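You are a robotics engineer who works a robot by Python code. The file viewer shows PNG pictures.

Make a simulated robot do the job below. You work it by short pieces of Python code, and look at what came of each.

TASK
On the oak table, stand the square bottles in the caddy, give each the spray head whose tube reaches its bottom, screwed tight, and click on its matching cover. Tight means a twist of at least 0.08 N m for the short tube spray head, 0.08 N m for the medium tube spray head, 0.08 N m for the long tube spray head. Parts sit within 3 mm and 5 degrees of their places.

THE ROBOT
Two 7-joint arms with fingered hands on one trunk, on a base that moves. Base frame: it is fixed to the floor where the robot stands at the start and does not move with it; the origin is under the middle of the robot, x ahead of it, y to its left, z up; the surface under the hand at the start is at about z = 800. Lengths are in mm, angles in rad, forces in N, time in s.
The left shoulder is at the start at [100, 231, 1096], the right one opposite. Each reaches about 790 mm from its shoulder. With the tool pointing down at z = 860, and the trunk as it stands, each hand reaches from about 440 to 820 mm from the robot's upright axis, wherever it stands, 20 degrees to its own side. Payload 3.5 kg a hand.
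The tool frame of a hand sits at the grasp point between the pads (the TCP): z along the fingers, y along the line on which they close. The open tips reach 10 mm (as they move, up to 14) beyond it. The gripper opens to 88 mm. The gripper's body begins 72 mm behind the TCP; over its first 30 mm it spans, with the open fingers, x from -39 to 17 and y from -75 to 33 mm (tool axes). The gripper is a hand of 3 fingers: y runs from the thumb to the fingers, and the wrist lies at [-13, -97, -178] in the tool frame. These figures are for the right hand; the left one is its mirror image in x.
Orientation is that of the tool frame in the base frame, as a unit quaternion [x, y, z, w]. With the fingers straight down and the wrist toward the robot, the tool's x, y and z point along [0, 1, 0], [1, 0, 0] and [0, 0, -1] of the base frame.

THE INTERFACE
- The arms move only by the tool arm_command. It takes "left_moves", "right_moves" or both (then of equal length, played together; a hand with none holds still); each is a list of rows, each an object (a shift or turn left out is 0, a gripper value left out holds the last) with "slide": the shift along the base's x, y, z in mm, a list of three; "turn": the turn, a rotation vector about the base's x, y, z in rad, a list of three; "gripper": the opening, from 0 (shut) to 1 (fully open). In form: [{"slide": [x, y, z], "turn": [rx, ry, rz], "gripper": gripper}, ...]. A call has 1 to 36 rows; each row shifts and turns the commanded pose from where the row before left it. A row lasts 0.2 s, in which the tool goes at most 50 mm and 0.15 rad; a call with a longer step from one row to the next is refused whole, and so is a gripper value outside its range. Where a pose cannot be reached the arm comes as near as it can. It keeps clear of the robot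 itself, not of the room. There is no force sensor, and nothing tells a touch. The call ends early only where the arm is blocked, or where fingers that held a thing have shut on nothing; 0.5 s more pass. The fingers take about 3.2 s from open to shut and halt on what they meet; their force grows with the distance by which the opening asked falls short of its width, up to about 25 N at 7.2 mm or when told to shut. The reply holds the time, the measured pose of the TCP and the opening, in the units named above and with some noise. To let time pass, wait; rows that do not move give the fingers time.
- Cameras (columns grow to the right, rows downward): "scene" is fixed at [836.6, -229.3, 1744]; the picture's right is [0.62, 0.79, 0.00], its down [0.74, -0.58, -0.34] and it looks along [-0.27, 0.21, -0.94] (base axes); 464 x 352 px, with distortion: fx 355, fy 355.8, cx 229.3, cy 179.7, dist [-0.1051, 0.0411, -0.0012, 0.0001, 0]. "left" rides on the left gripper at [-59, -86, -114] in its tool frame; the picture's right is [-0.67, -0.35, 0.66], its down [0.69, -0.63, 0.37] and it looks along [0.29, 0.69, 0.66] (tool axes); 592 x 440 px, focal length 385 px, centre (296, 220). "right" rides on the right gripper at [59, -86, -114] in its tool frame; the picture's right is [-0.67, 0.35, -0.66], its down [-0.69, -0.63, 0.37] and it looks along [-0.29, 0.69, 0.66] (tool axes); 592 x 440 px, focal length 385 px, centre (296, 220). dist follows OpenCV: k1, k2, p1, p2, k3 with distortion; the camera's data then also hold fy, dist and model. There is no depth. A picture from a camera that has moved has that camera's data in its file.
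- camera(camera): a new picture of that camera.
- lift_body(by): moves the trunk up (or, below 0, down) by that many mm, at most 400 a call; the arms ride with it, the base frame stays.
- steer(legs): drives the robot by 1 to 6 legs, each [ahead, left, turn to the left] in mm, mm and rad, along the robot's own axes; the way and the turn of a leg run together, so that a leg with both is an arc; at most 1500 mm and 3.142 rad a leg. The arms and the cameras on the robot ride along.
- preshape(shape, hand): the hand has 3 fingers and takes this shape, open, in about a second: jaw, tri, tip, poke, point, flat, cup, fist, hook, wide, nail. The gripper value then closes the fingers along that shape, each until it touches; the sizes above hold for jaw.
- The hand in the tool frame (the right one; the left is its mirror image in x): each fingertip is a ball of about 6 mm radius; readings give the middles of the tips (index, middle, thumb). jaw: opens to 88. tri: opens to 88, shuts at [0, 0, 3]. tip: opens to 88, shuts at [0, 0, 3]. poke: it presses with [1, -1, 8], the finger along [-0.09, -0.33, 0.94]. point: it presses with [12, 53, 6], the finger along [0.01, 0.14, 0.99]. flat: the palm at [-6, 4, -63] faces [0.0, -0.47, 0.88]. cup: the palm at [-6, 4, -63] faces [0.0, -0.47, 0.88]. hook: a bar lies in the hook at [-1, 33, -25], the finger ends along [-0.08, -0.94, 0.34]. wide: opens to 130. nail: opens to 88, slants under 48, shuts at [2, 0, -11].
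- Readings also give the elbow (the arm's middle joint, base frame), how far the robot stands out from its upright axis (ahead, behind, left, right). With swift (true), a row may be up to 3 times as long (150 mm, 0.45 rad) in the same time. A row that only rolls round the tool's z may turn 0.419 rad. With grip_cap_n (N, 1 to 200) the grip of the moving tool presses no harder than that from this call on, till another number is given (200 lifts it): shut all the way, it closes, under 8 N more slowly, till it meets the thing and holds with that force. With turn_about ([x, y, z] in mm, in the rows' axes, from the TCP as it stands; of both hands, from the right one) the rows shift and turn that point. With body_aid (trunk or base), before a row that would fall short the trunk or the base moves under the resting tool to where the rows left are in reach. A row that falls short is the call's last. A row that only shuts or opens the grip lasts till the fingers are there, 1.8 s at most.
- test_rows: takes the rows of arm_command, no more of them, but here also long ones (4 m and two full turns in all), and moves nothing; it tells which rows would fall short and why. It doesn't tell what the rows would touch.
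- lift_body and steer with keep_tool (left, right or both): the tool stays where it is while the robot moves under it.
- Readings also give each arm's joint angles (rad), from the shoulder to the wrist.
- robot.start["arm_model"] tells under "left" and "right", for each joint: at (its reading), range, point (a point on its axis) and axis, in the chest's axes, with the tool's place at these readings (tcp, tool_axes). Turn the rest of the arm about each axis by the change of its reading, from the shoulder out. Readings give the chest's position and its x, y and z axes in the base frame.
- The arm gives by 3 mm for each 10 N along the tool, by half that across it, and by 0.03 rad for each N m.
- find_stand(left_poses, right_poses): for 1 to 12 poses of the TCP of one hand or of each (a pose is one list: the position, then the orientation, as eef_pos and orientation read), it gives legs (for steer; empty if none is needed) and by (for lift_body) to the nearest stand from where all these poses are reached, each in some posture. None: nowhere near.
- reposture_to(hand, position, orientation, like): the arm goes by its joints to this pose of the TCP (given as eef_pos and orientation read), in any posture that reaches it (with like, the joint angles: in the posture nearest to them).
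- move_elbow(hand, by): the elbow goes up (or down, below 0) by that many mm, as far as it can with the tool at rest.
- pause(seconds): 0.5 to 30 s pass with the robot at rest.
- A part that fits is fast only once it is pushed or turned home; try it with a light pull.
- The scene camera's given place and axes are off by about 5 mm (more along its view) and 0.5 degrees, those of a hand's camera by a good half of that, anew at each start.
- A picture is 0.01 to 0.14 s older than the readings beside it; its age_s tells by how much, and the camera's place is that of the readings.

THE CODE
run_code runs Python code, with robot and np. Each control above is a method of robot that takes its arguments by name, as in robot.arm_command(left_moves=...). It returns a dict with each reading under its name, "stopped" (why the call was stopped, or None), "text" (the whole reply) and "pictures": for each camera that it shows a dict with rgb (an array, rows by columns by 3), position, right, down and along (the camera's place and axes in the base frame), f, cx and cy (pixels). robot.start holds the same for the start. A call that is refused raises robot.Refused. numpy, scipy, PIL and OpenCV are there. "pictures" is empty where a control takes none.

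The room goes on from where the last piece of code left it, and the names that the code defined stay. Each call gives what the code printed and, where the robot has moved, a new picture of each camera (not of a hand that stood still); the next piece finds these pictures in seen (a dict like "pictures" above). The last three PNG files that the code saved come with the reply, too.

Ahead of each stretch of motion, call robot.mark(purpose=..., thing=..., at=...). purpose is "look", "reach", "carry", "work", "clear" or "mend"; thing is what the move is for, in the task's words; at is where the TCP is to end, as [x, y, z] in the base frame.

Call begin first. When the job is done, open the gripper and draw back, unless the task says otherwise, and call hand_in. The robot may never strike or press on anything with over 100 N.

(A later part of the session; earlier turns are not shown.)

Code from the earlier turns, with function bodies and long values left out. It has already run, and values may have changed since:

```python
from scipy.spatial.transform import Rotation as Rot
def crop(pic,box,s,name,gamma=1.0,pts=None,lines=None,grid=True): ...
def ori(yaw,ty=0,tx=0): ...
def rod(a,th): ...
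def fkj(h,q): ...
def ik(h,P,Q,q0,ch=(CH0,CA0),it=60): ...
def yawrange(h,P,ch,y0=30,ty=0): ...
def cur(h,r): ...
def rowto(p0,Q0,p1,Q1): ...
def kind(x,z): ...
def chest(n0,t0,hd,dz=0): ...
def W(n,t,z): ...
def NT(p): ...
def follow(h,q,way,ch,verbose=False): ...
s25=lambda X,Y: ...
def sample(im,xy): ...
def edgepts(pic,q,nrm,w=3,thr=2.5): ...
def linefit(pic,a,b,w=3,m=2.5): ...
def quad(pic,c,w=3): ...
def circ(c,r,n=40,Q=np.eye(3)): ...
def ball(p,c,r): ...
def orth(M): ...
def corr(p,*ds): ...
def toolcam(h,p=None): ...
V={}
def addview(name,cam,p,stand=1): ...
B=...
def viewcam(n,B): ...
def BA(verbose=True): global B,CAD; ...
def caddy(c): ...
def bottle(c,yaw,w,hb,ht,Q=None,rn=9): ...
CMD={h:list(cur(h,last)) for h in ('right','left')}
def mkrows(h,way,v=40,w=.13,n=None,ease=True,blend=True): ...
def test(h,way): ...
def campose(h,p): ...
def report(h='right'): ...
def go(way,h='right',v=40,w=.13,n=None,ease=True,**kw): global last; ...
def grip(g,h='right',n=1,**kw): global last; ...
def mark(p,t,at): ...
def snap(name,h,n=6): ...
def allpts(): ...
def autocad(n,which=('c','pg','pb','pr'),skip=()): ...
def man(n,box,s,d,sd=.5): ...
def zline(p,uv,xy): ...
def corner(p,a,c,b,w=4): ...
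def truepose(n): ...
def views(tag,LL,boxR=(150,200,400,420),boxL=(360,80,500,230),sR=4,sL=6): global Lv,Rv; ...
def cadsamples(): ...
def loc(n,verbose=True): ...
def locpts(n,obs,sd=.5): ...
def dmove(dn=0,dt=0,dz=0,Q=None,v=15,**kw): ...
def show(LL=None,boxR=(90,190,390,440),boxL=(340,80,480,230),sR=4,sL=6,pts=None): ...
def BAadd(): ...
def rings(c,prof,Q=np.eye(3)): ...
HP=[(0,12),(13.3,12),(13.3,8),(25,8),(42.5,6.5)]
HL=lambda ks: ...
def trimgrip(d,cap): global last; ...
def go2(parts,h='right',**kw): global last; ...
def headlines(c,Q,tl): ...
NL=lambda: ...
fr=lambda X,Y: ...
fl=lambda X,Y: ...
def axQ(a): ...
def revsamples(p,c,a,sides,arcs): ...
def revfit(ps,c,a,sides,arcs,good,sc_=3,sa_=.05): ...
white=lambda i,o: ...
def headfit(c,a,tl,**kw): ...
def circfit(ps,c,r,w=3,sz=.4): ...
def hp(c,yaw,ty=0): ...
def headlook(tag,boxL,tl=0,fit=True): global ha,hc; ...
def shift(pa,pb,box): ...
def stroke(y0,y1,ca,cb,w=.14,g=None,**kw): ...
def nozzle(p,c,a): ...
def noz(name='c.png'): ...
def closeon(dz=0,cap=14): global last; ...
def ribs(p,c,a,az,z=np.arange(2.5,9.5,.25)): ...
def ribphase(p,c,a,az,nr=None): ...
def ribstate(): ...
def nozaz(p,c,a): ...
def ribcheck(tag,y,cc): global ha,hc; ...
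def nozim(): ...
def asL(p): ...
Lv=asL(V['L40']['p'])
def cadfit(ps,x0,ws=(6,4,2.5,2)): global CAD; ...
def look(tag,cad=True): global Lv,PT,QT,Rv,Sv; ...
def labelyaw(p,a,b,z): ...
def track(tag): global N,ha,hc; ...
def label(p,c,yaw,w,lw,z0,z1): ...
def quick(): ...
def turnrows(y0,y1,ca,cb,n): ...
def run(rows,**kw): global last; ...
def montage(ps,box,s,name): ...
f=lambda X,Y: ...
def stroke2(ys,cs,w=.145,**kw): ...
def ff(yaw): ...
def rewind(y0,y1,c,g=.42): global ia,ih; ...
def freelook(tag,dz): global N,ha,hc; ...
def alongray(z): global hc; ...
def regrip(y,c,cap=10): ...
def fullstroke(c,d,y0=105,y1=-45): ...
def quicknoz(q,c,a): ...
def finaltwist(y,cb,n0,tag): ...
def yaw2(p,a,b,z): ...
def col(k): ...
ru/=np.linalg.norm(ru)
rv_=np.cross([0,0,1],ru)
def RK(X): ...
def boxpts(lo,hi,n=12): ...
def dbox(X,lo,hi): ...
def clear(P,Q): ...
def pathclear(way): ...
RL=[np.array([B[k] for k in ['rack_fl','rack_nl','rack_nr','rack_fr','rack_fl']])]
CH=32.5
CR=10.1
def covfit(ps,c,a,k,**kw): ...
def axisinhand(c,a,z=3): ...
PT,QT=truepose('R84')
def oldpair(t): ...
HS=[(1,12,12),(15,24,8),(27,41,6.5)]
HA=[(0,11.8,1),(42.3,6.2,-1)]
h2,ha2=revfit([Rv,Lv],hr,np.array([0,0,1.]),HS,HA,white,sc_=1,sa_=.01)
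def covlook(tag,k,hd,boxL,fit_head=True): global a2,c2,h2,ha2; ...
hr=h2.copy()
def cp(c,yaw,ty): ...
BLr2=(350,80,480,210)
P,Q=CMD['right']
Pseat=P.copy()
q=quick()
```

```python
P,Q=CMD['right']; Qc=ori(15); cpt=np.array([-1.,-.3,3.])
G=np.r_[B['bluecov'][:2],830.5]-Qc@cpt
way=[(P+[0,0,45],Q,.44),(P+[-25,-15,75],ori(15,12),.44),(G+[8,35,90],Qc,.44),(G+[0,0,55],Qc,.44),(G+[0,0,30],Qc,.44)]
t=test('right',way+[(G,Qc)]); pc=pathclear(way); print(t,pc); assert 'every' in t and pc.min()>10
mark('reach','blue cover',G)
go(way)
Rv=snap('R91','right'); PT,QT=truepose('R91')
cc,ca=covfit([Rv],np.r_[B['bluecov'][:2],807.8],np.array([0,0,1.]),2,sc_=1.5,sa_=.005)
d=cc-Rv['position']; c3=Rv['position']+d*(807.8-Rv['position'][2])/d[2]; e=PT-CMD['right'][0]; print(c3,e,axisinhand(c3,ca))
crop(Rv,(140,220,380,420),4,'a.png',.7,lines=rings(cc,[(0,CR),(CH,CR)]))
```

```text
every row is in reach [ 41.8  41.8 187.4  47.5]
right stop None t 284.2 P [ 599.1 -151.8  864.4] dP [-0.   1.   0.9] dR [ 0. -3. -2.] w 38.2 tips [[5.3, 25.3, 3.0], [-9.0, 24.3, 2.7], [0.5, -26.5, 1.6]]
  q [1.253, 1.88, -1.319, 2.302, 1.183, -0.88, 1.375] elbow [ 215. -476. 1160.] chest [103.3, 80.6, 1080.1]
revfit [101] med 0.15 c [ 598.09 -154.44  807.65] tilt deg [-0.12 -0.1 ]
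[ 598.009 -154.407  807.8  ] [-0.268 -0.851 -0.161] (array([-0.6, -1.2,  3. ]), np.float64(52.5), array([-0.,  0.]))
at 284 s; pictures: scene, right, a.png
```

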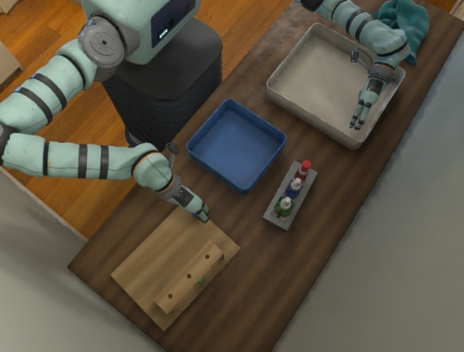

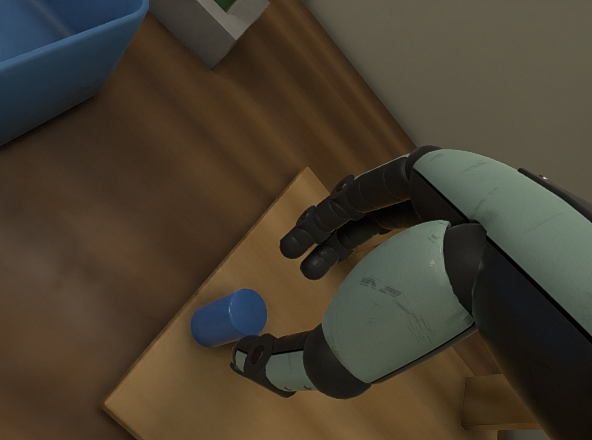

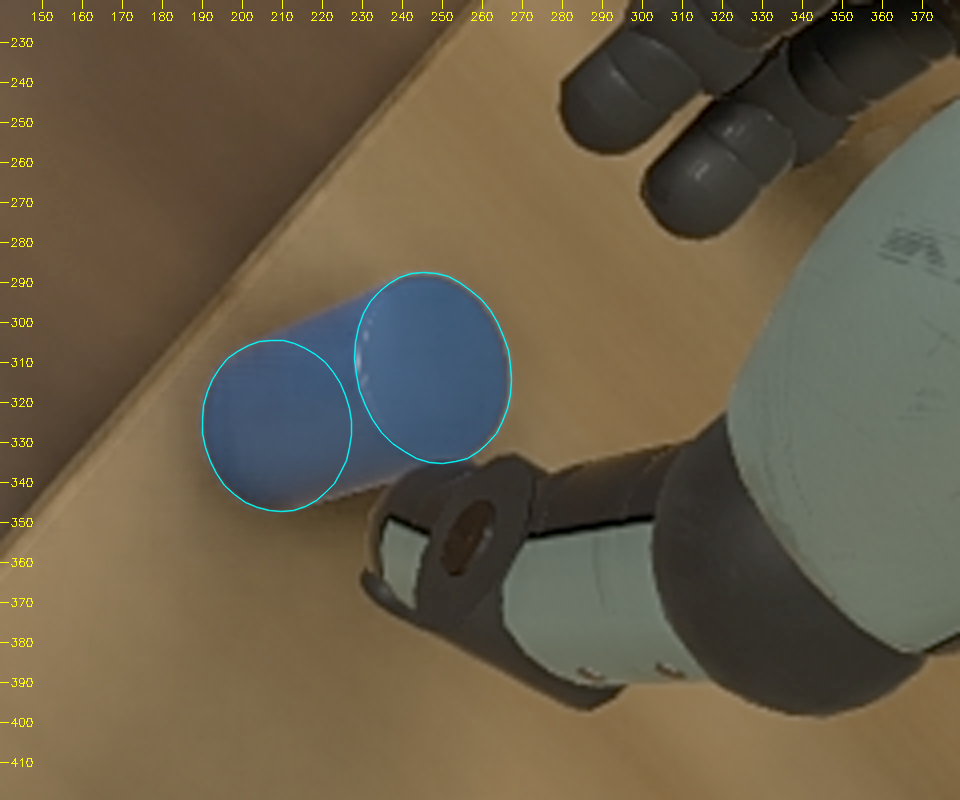

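```python
G2=np.r_[c3[:2],830.5]-Qc@cpt-e
go([(G2,Qc)],v=18)
def grasp_check(tag,k,c3):
    global Rv,PT,QT
    Rv=snap(tag,'right'); PT,QT=truepose(tag)
    c2,a2=covfit([Rv],c3,np.array([0,0,1.]),k,sc_=1.5,sa_=.005)
    d=c2-Rv['position']; c3=Rv['position']+d*((807.8+c2[2])/2-Rv['position'][2])/d[2]; r=axisinhand(c3,a2); print(r); return c3,r[0]
c3,ax=grasp_check('R92',2,c3)
off=ax-cpt; rows=[]
if np.abs(off[:2]).max()>1.3:
    d=QT@off; d[2]=0; CMD['right'][0]=CMD['right'][0]+d; rows=[{'slide':d.tolist()}]
run(rows+[{'gripper':.14}],grip_cap_n=8)
Rv=snap('R93','right'); PT,QT=truepose('R93')
c2,a2=covfit([Rv],c3,ca,2,sc_=1.5,sa_=.05)
print(axisinhand(c2,a2))
crop(Rv,(180,200,380,400),4,'a.png',.7,lines=rings(c2,[(0,CR),(CH,CR)],axQ(a2)))
```

```text
right stop None t 285.5 P [ 599.7 -153.   833. ] dP [ 1.4 -0.5 -0.7] dR [ 0. -3. -1.] w 38.2 tips [[5.3, 25.3, 3.0], [-9.0, 24.3, 2.7], [0.5, -26.5, 1.6]]
  q [1.183, 1.827, -1.346, 2.281, 1.033, -0.846, 1.457] elbow [ 229. -480. 1146.] chest [103.4, 80.6, 1080.1]
revfit [97] med 0.21 c [ 598.78 -154.02  809.02] tilt deg [-0.04  0.02]
(array([-1. , -0.3,  3. ]), np.float64(22.7), array([0. , 0.1]))
right stop None t 287.2 P [ 599.8 -152.9  833.2] dP [ 1.5 -0.4 -0.5] dR [ 0. -3. -2.] w 18.4 tips [[5.0, 13.6, 2.1], [-9.8, 14.9, 3.1], [-0.8, -13.2, 1.8]]
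  q [1.185, 1.827, -1.346, 2.281, 1.033, -0.846, 1.457] elbow [ 229. -480. 1146.] chest [103.4, 80.6, 1080.1]
revfit [73] med 0.13 c [ 599.57 -154.05  809.69] tilt deg [ 2.46 -0.86]
(array([-1.6,  0.8,  3. ]), np.float64(21.5), array([-1.5,  2.3]))
at 287 s; pictures: scene, right, a.png
```

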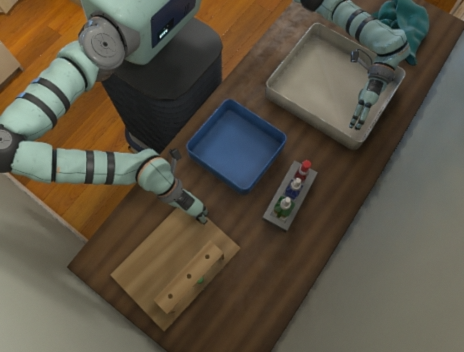

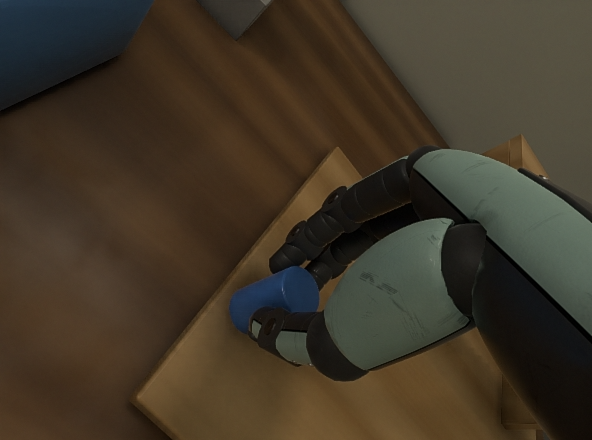

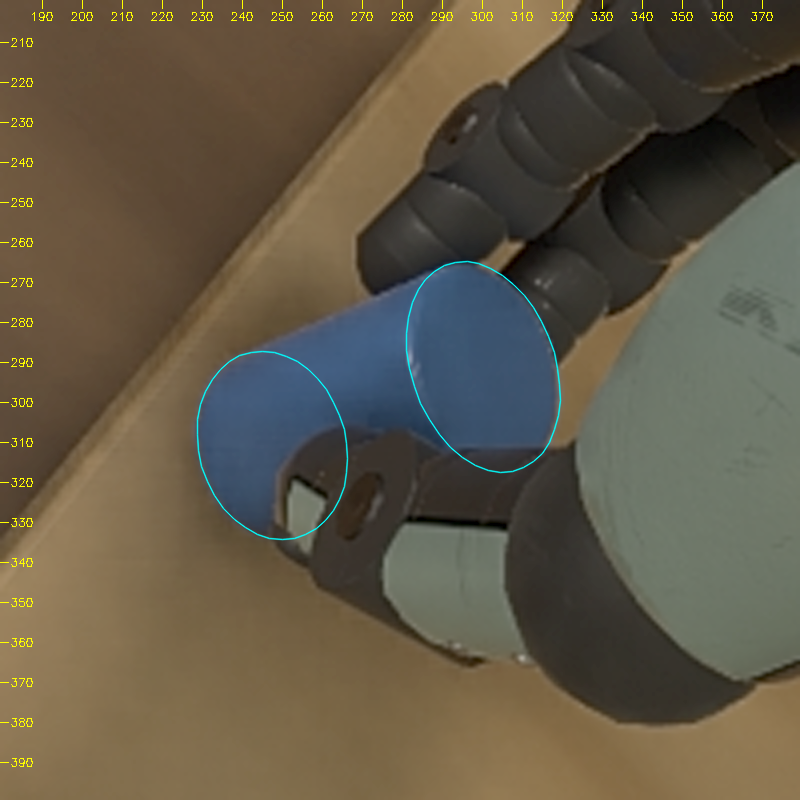

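```python
ih=QT.T@(c2-PT); ia=QT.T@a2
hb=np.array([715.0,79.2,886.0])
P,Q=CMD['right']
cA=hb+[0,0,42.5+9]-[1,-.8,0]
way=[(P+[0,0,40],Q),(P+[20,35,105],Q),hp(cA+[-45,-85,28],15),hp(cA+[-8,-14,22],15),hp(cA,15)]
t=test('right',way+[hp(hb+[0,0,6],15)]); pc=pathclear(way); print(t,pc); assert 'every' in t and pc.min()>10
mark('carry','blue cover',hp(hb+[0,0,14],15)[0])
go(way)
BLb2=(325,45,445,165)
covlook('94',2,hb,BLb2)
crop(Lv,BLb2,7,'b.png',.7,lines=rings(c2,[(0,CR),(CH,CR)],axQ(a2))+rings(h2,HP))
```

```text
every row is in reach [ 40.9  41.5 185.   20.8]
right stop None t 289.9 P [712.8  80.1 962.9] dP [ 0.1 -1.2  1. ] dR [ 2. -1. -1.] w 15.6 tips [[4.3, 11.1, 2.9], [-9.0, 13.0, 3.4], [0.1, -14.6, 2.7]]
  q [1.74, 1.075, -1.286, 1.723, 1.539, -1.504, 1.569] elbow [ 422. -357. 1135.] chest [103.8, 80.9, 1078.4]
94 cover-head [-0.  -2.2 52.8] head moved [ 0.1 -0.2 -1. ] tilt [1.8 0.8] inhand (array([-3.2,  2.4,  3. ]), np.float64(24.0), array([-1.3,  4.1])) true-cmd [-0.1 -1.7  2.8] caddy [ -7.4 -11.7   5.1]
at 290 s; pictures: scene, right, a.png, b.png
```

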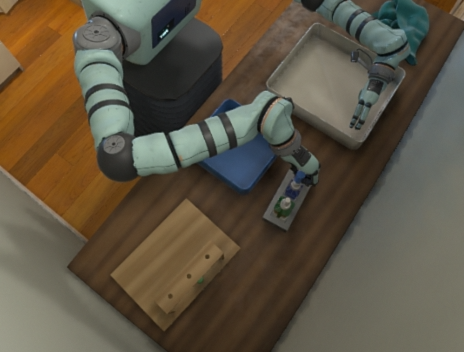

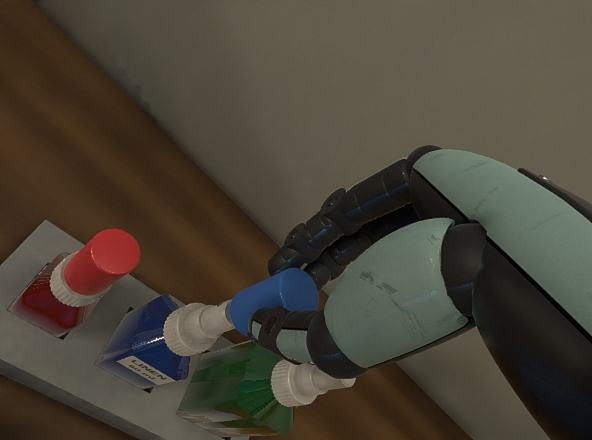

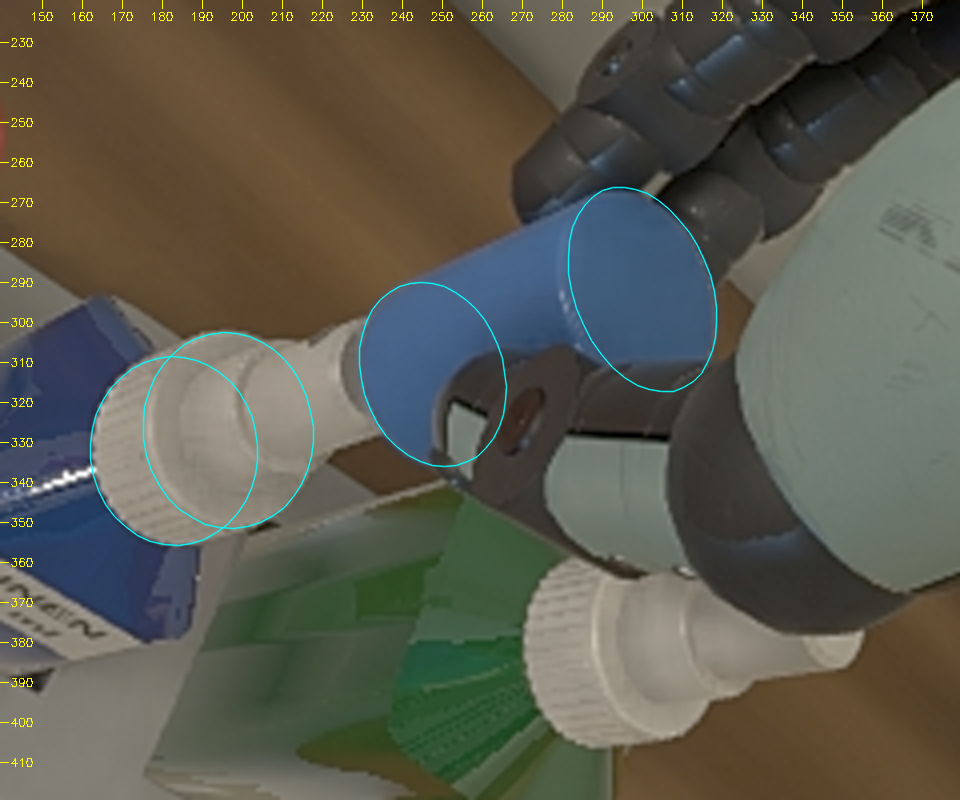

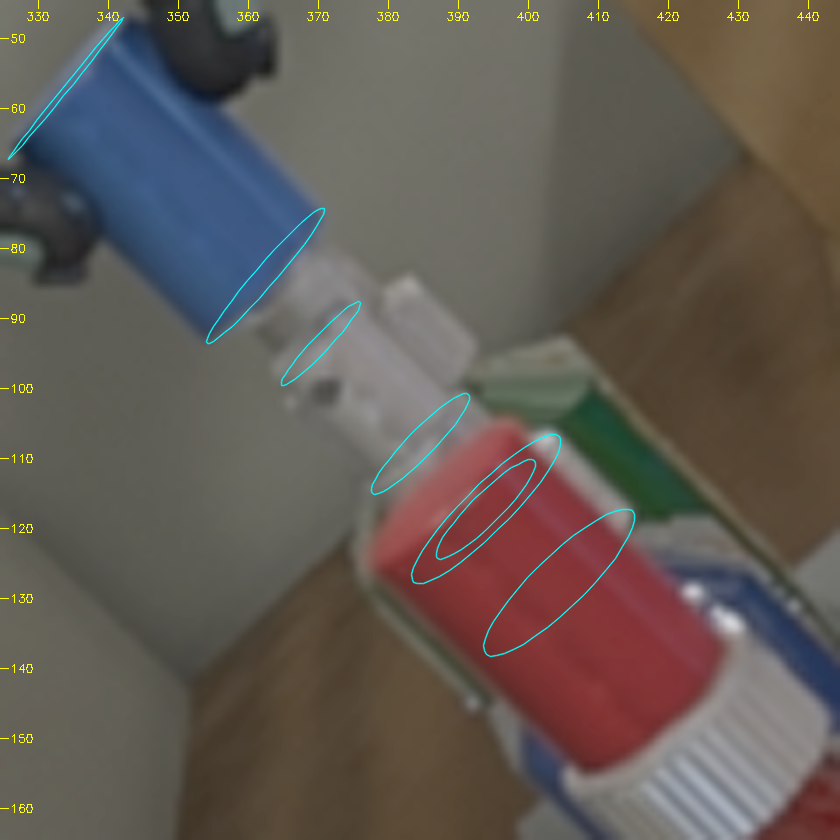

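```python
def covmove(dxy,dz,tiltfix=0.):
    P,Q=CMD['right']; c=P+Q@ih
    R=Rot.from_rotvec(Rot.from_matrix(axQ(a2).T).as_rotvec()*tiltfix).as_matrix(); Qn=R@Q
    return c+[*dxy,dz]-Qn@ih,Qn
dxy=-(c2-h2)[:2]*.75
go([covmove(dxy,-6,.6),covmove(dxy,-24,.6)],v=8)
covlook('95',2,hb,BLb2)
```

```text
right stop None t 291.3 P [712.7  82.2 939. ] dP [ 0.4 -0.6  1.1] dR [-3. -0. -1.] w 15.7 tips [[4.3, 11.1, 2.9], [-9.0, 13.0, 3.4], [-0.1, -13.3, 2.1]]
  q [1.691, 1.063, -1.299, 1.744, 1.449, -1.466, 1.602] elbow [ 425. -355. 1124.] chest [103.8, 81.0, 1078.4]
95 cover-head [ 1.3 -0.5 28.2] head moved [-0.2 -0.  -0.1] tilt [-0.9  1.7] inhand (array([-2.9,  2.1,  3. ]), np.float64(23.6), array([0.2, 3. ])) true-cmd [ 0.6 -1.1  2.6] caddy [ -7.4 -11.8   5.1]
at 291 s; pictures: scene, right, a.png, b.png
```

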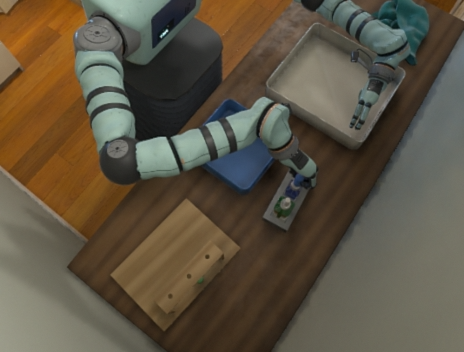

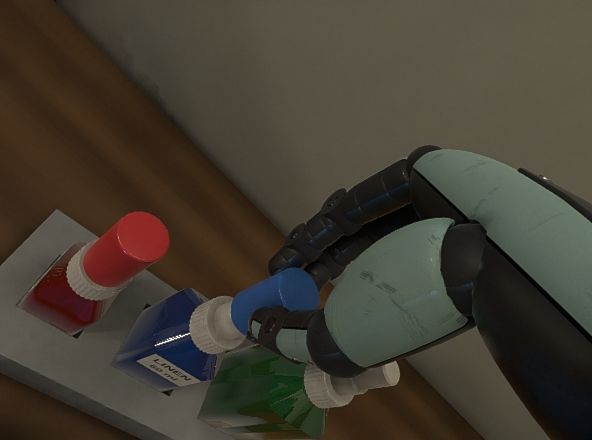

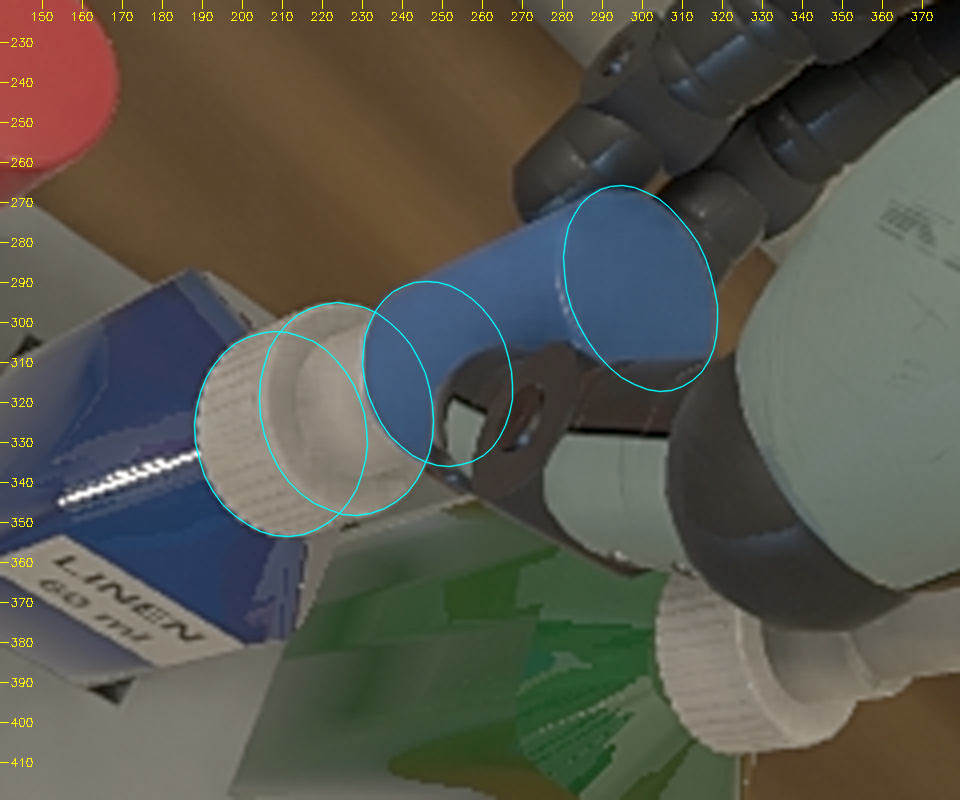

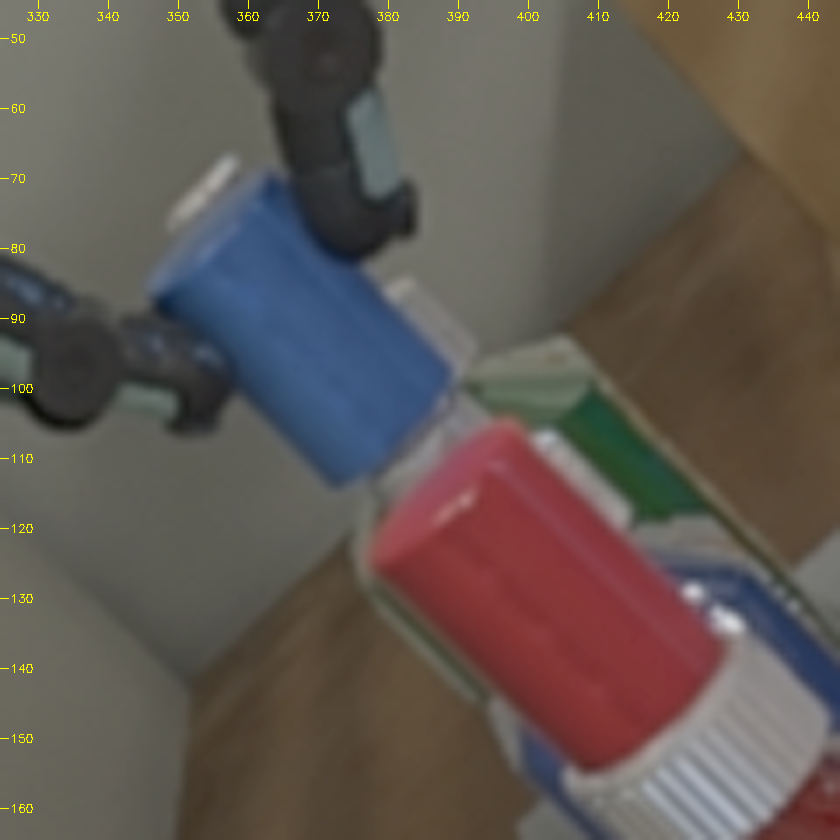

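```python
dxy=-(c2-h2)[:2]*.85
mark('work','blue cover',CMD['right'][0]+[0,0,-15])
go([covmove(dxy,-1.5),covmove(dxy,-14)],v=5)
covlook('96',2,hb,BLb2)
if (c2-h2)[2]<18:
    CMD['right'][0]=CMD['right'][0]+[0,0,-6]
    run([{'gripper':.09}]+[{'slide':[0,0,-2]}]*3,grip_cap_n=15)
    covlook('97',2,hb,BLb2)
    montage([V[k]['p'] for k in ('R96','R97')],(195,260,325,370),5,'c.png')
```

```text
right stop None t 292.6 P [712.   82.4 926.7] dP [ 0.9 -0.8  2.8] dR [-3. -0. -1.] w 15.7 tips [[4.3, 11.1, 2.9], [-9.0, 13.0, 3.4], [-0.1, -13.3, 2.1]]
  q [1.669, 1.056, -1.306, 1.749, 1.415, -1.452, 1.614] elbow [ 423. -358. 1113.] chest [103.8, 81.0, 1078.4]
96 cover-head [ 0.1 -0.3 15.6] head moved [-0.3  0.1  0. ] tilt [-1.1  2.2] inhand (array([-2.7,  1.8,  3. ]), np.float64(23.2), array([0.7, 2.8])) true-cmd [ 0.6 -1.1  3.7] caddy [ -7.4 -11.9   5.1]
right stop None t 293.8 P [711.8  82.9 923.5] dP [ 0.7 -0.3  5.6] dR [-3. -0. -3.] w 15.7 tips [[4.3, 11.1, 2.9], [-8.9, 12.6, 2.1], [-0.3, -12.0, 1.6]]
  q [1.66, 1.051, -1.306, 1.747, 1.403, -1.445, 1.616] elbow [ 425. -357. 1115.] chest [102.9, 82.1, 1079.6]
97 cover-head [-0.1  0.1 14.3] head moved [-0.8  0.6  0. ] tilt [-0.2  1. ] inhand (array([-2.7,  2.1,  3. ]), np.float64(21.3), array([-0.7,  3.4])) true-cmd [ 0.  -0.9  6.6] caddy [ -7.5 -12.    5. ]
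at 294 s; pictures: scene, right, a.png, b.png, c.png
```

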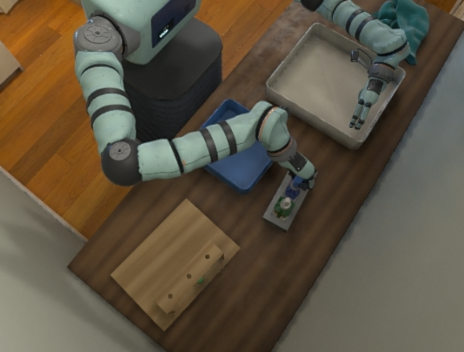

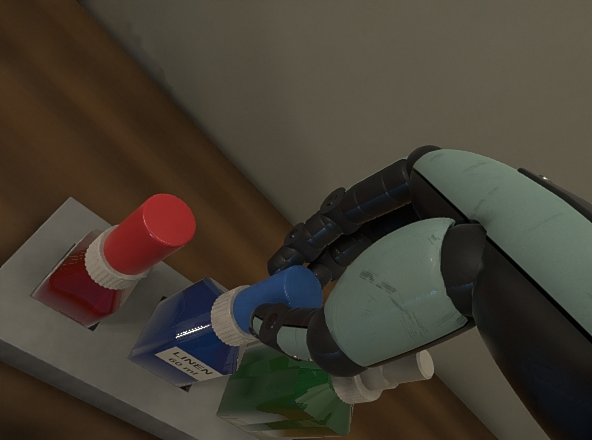

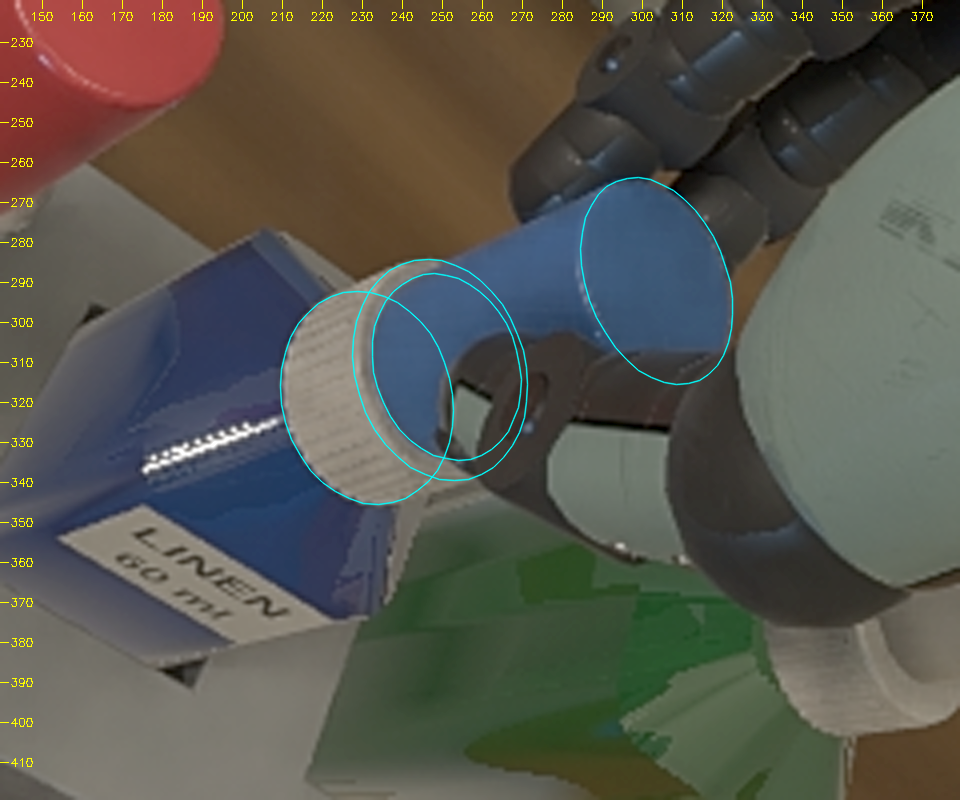

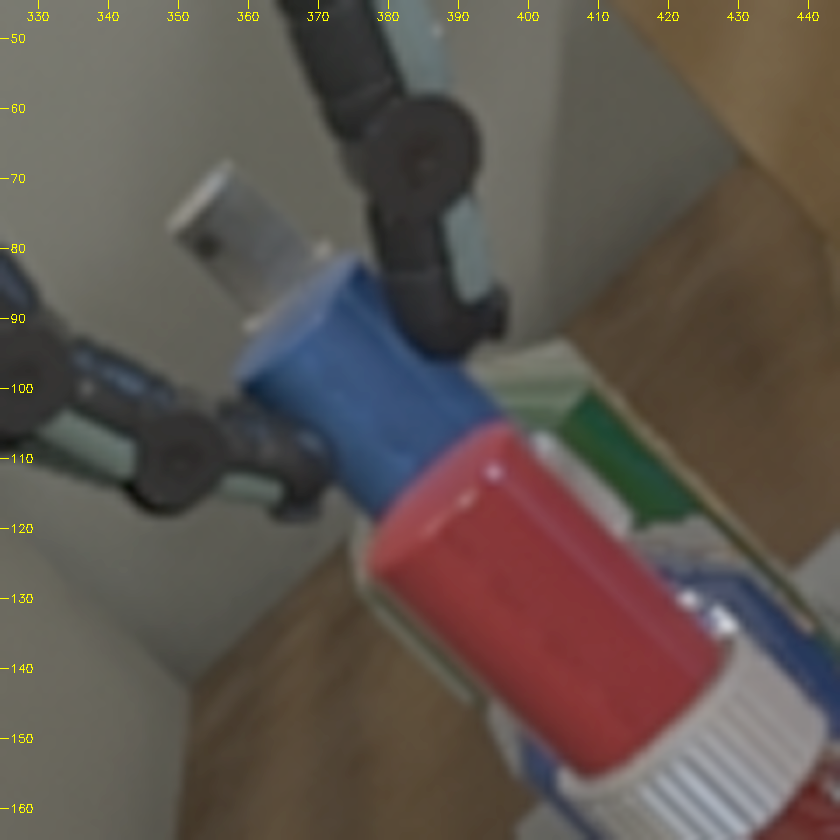

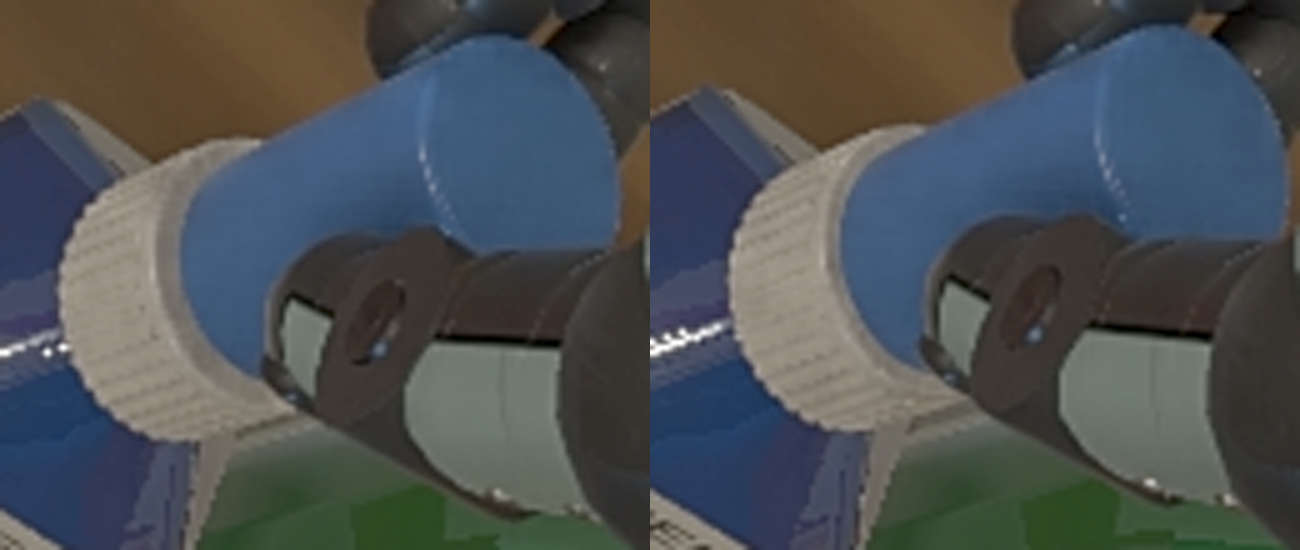

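```python
P,Q=CMD['right']; Pseat=P.copy()
go([(P+[.3,0,9.5],Q)],v=4)
covlook('98',2,hb+[0,0,3],BLb2)
if (c2-h2)[2]<15 and h2[2]-hb[2]>1.5:
    go([(Pseat+[.6,0,2],Q)],v=4); grip(.44)
    covlook('99',2,hb,BLb2)
    montage([V[k]['p'] for k in ('R97','R98','R99')],(125,255,330,405),3,'c.png')
```

```text
right stop None t 295.0 P [711.9  82.7 930.1] dP [ 0.5 -0.5  2.7] dR [-2.  2. -1.] w 14.5 tips [[4.3, 11.1, 2.9], [-8.9, 12.6, 2.1], [-0.3, -12.0, 1.6]]
  q [1.672, 1.056, -1.3, 1.742, 1.426, -1.456, 1.606] elbow [ 427. -355. 1116.] chest [104.8, 82.1, 1079.8]
98 cover-head [-0.1  0.3 14.5] head moved [0.5 0.6 2.1] tilt [0.9 0.7] inhand (array([-2.5,  2.2,  3. ]), np.float64(22.5), array([-1.2,  4.3])) true-cmd [ 1.5 -1.   3.5] caddy [ -7.4 -11.9   5.1]
right stop None t 296.2 P [712.9  85.  923.8] dP [1.2 1.8 3.9] dR [-1. -1. -1.] w 14.5 tips [[4.3, 11.1, 2.9], [-8.9, 12.6, 2.1], [-0.3, -12.0, 1.6]]
  q [1.66, 1.045, -1.302, 1.738, 1.407, -1.447, 1.611] elbow [ 428. -355. 1115.] chest [103.5, 80.8, 1079.9]
right stop None t 297.6 P [714.6  85.3 921.1] dP [2.9 2.1 1.2] dR [-1. -1. -1.] w 38.1 tips [[5.6, 25.1, 3.3], [-8.7, 24.9, 3.3], [0.1, -25.3, 1.8]]
  q [1.658, 1.045, -1.304, 1.74, 1.401, -1.445, 1.614] elbow [ 427. -353. 1112.] chest [104.3, 81.4, 1079.2]
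99 cover-head [-0.2  2.7 13.3] head moved [ 0.2 -0.7 -0.3] tilt [ 1.7 -6.6] inhand (array([-5.3,  1. ,  3. ]), np.float64(20.8), array([-8.5,  3.4])) true-cmd [1.4 0.6 2.5] caddy [ -7.4 -11.9   5.1]
at 298 s; pictures: scene, right, a.png, b.png, c.png
```

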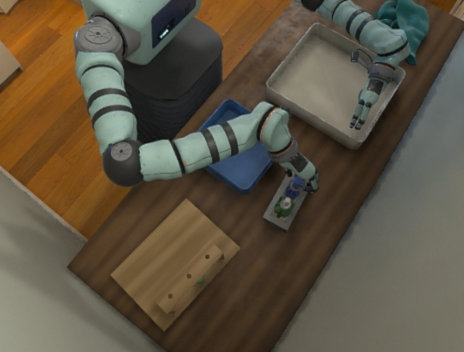

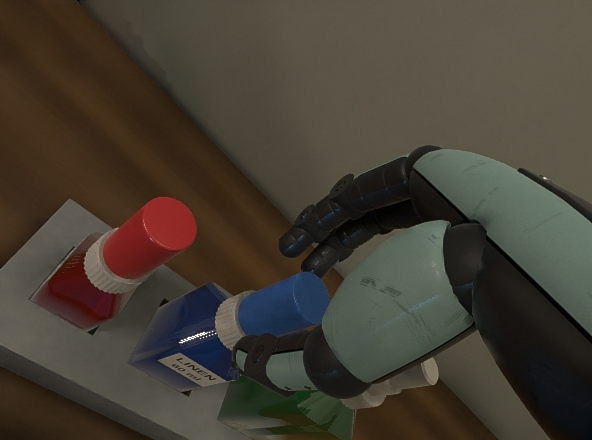

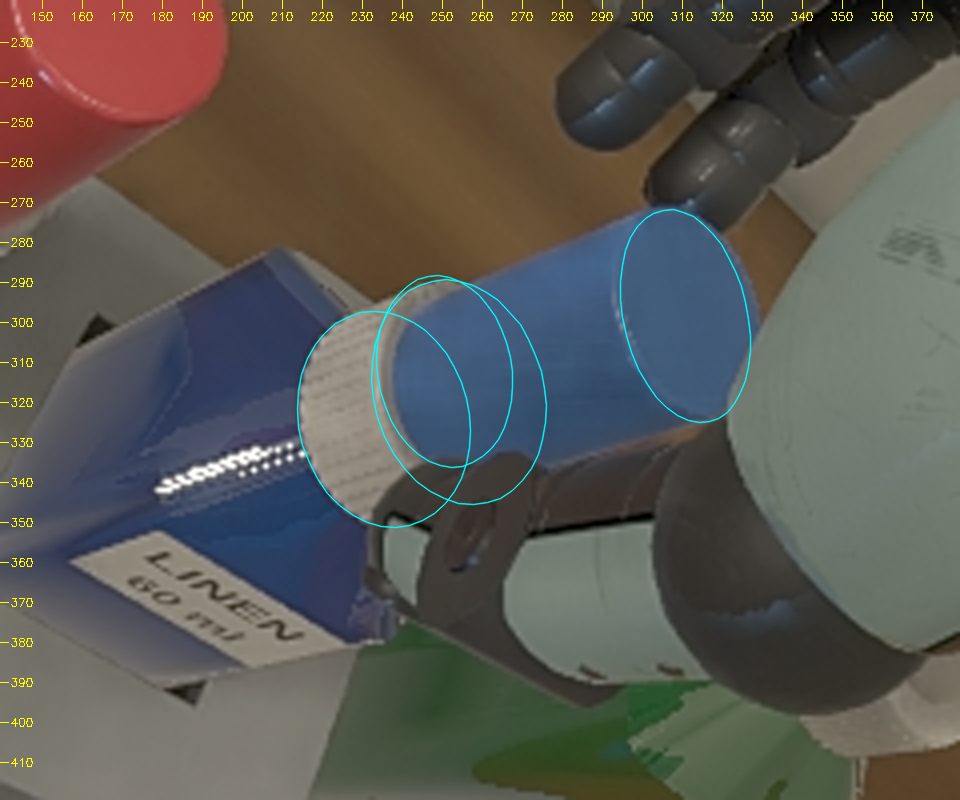

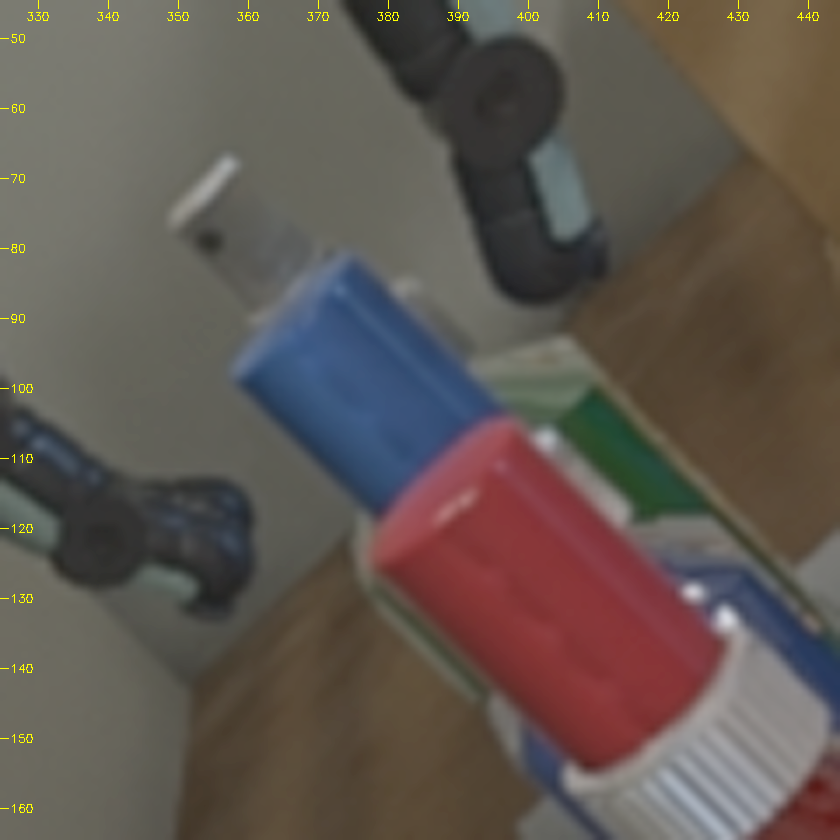

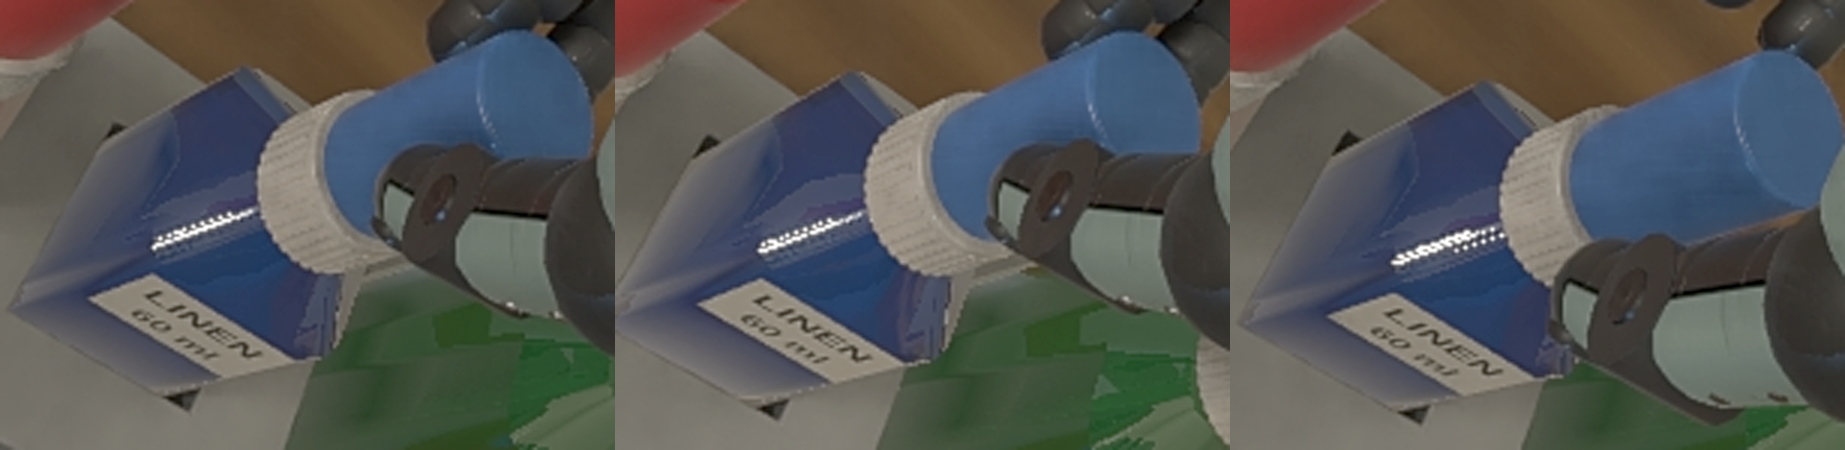

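```python
hg,_=revfit([viewcam('R94',B),viewcam('R95',B),viewcam('R97',B),viewcam('R81',B),V['L99']['fix']],np.r_[CAD['pg'][:2],902.3],np.array([0,0,1.]),HS,HA,white,sc_=1.5,sa_=.01)
P,Q=CMD['right']; cpt=np.array([-1.,-.3,3.])
for yaw,ty in [(-78,50),(-75,50),(-72,52),(-68,55)]:
    Qc=ori(yaw,ty); G=np.r_[B['greencov'][:2],829]-Qc@cpt
    way=[(P+[0,0,50],Q),(P+[-40,-30,72],ori(5,5)),(G-ru*110+rv_*40+[0,0,125],ori(yaw+20,ty-12)),(G-ru*75+[0,0,45],Qc),(G-ru*32+[0,0,10],Qc),(G,Qc)]
    print(yaw,ty,test('right',way),pathclear(way))
for y2 in (15,0,-15,-30):
    print(y2,test('right',way[1:]+[(G-ru*75+[0,0,45],Qc),(G-ru*110+rv_*40+[0,0,135],ori(yaw+10,ty)),(hg+[0,0,100],ori(y2,50)),(hg+[0,0,28],ori(y2,50))]))
```

```text
revfit [65, 69, 49, 88, 2] med 0.34 c [737.37  21.75 901.71] tilt deg [ 1.31 -1.12]
-78 50 every row is in reach [11.3 14.9 43.7  6.7]
-75 50 every row is in reach [ 9.6 15.4 41.6  6.7]
-72 52 every row is in reach [10.6 16.1 39.3  6.5]
-68 55 every row is in reach [11.9 17.6 35.8  6.3]
15 every row is in reach
0 every row is in reach
-15 every row is in reach
-30 every row is in reach
at 298 s; pictures: scene
```

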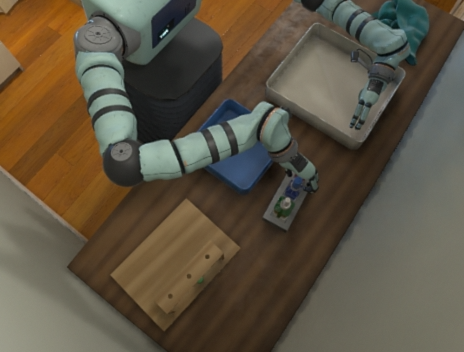

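```python
yaw,ty=-76,50
Qc=ori(yaw,ty); G=np.r_[B['greencov'][:2],829]-Qc@cpt
way=[(P+[0,0,50],Q,.44),(P+[-40,-30,72],ori(5,5),.44),(G-ru*110+rv_*40+[0,0,125],ori(yaw+20,ty-12),.44),(G-ru*75+[0,0,45],Qc,.44),(G-ru*30+[0,0,10],Qc,.44)]
t=test('right',way+[(G,Qc)]); pc=pathclear(way); print(t,pc); assert 'every' in t and pc.min()>10
mark('reach','green cover',G)
go(way)
Rv=snap('R100','right'); PT,QT=truepose('R100')
cc,ca=covfit([Rv],np.r_[B['greencov'][:2],807.8],np.array([0,0,1.]),1,sc_=2,sa_=.005)
d=cc-Rv['position']; c3=Rv['position']+d*(807.8-Rv['position'][2])/d[2]; e=PT-CMD['right'][0]; print(c3,e)
crop(Rv,(0,100,400,440),3,'a.png',.7,lines=rings(cc,[(0,CR),(CH,CR)])+RL)
```

```text
every row is in reach [21.8 16.2 44.7 16.7]
right stop None t 302.9 P [ 708.6 -251.8  842.8] dP [-0.8  0.8  1.1] dR [-0.  3. -3.] w 38.8 tips [[5.6, 25.1, 3.3], [-8.7, 24.9, 3.3], [0.1, -25.3, 1.8]]
  q [0.255, 0.731, 0.134, 2.021, 0.447, -1.719, 2.587] elbow [ 203. -390.  848.] chest [104.3, 80.9, 1079.4]
revfit [100] med 0.35 c [ 737.83 -247.46  807.06] tilt deg [0.22 0.12]
[ 737.362 -247.139  807.8  ] [-2.299  0.865 -0.614]
at 303 s; pictures: scene, right, a.png
```

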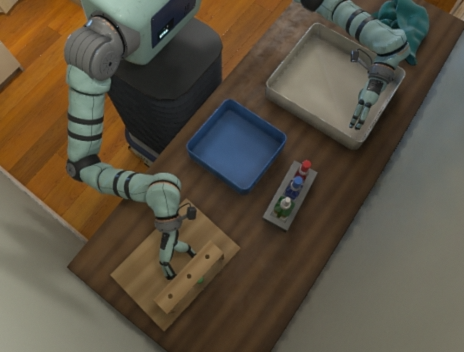

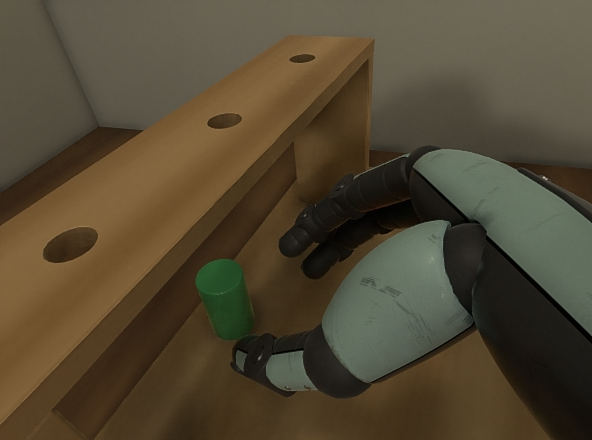

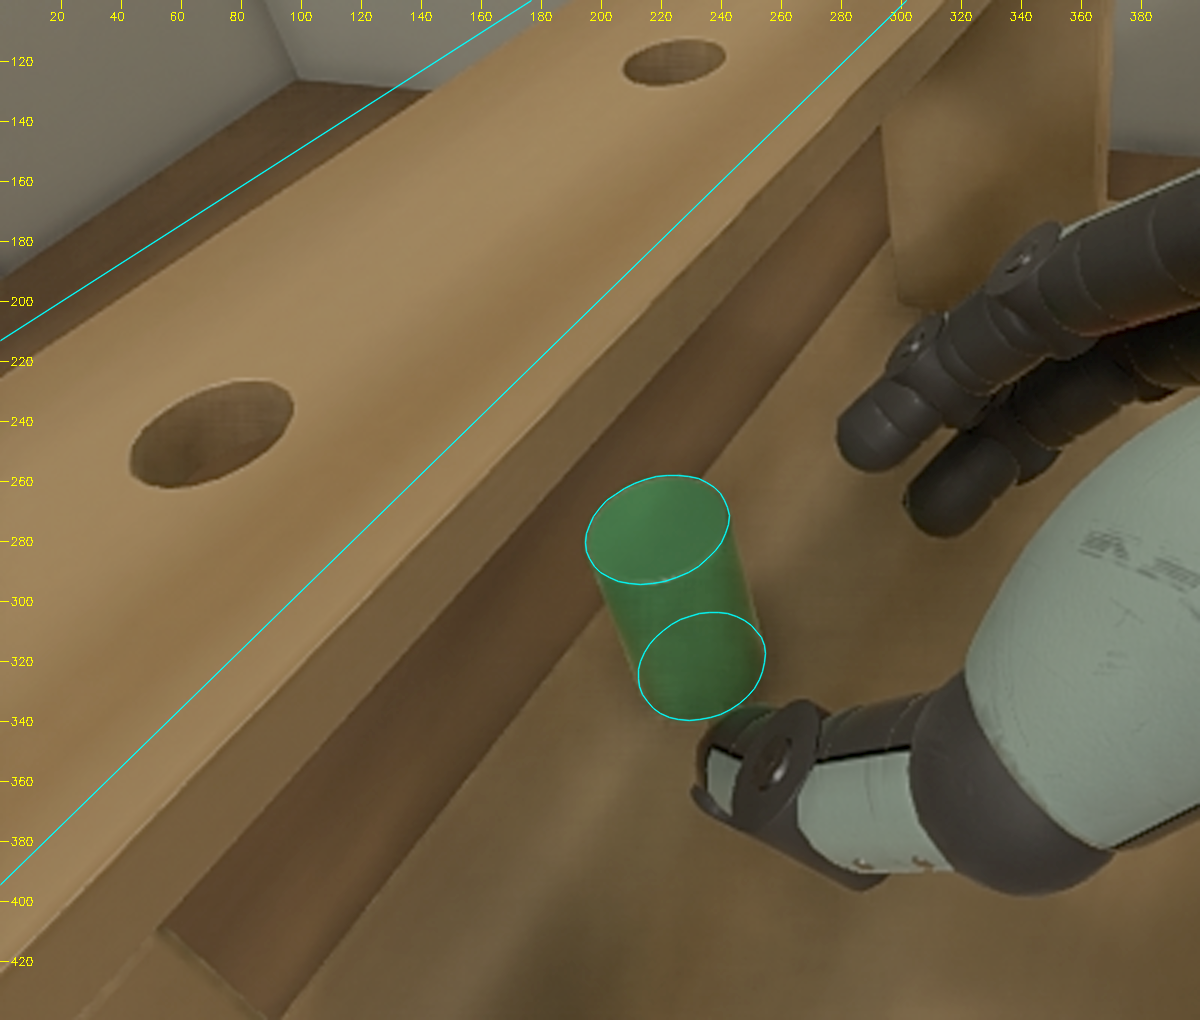

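```python
Rv=locpts('R100',{'hole1':(71.5,243),'hole2':(224.7,120),'hole3':(302.2,58),'rack_nr':(374.3,38),'rack_fr':(289.5,35.5),'greencov':(218.8,276)})
PT,QT=truepose('R100'); e=PT-CMD['right'][0]
cc,ca=covfit([Rv,viewcam('R67',B)],np.r_[B['greencov'][:2],807.8],np.array([0,0,1.]),1,sc_=1,sa_=.005)
G2=np.r_[cc[:2],829]-Qc@cpt-e
print(e,G2,clear(G2+e,Qc),test('right',[(G2,Qc)])); assert np.abs(e).max()<4
go([(G2,Qc)],v=15)
c3,ax=grasp_check('R101',1,cc-[2,0,1])
crop(Rv,(180,200,380,400),4,'a.png',.7,lines=rings(c3,[(0,CR),(CH,CR)]))
```

```text
locpts R100 [-2.1 -0.8 -0.4 -2.7  1.9  1.6] [-0.   0.3  0.3  0.2  0.2  0.4 -0.3 -0.1 -0.9 -0.9  0.1 -0.6]
revfit [98, 67] med 0.52 c [ 739.93 -246.67  808.39] tilt deg [0.36 0.19]
[-0.128  1.704  0.73 ] [ 738.52  -249.062  830.964] [10.5 14.8 42.8  6.7] every row is in reach
right stop None t 304.0 P [ 739.2 -248.6  830.7] dP [ 0.7  0.5 -0.3] dR [-1.  6. -1.] w 38.8 tips [[5.6, 25.1, 3.3], [-8.7, 24.9, 3.3], [0.1, -25.3, 1.8]]
  q [0.332, 0.75, 0.075, 1.887, 0.408, -1.642, 2.587] elbow [ 228. -393.  854.] chest [104.8, 81.0, 1079.2]
revfit [20] med 0.12 c [ 738.8  -246.77  807.81] tilt deg [-0.02 -0.02]
(array([-1.9, -2.4,  3. ]), np.float64(17.7), array([49.7,  0. ]))
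at 304 s; pictures: scene, right, a.png
```

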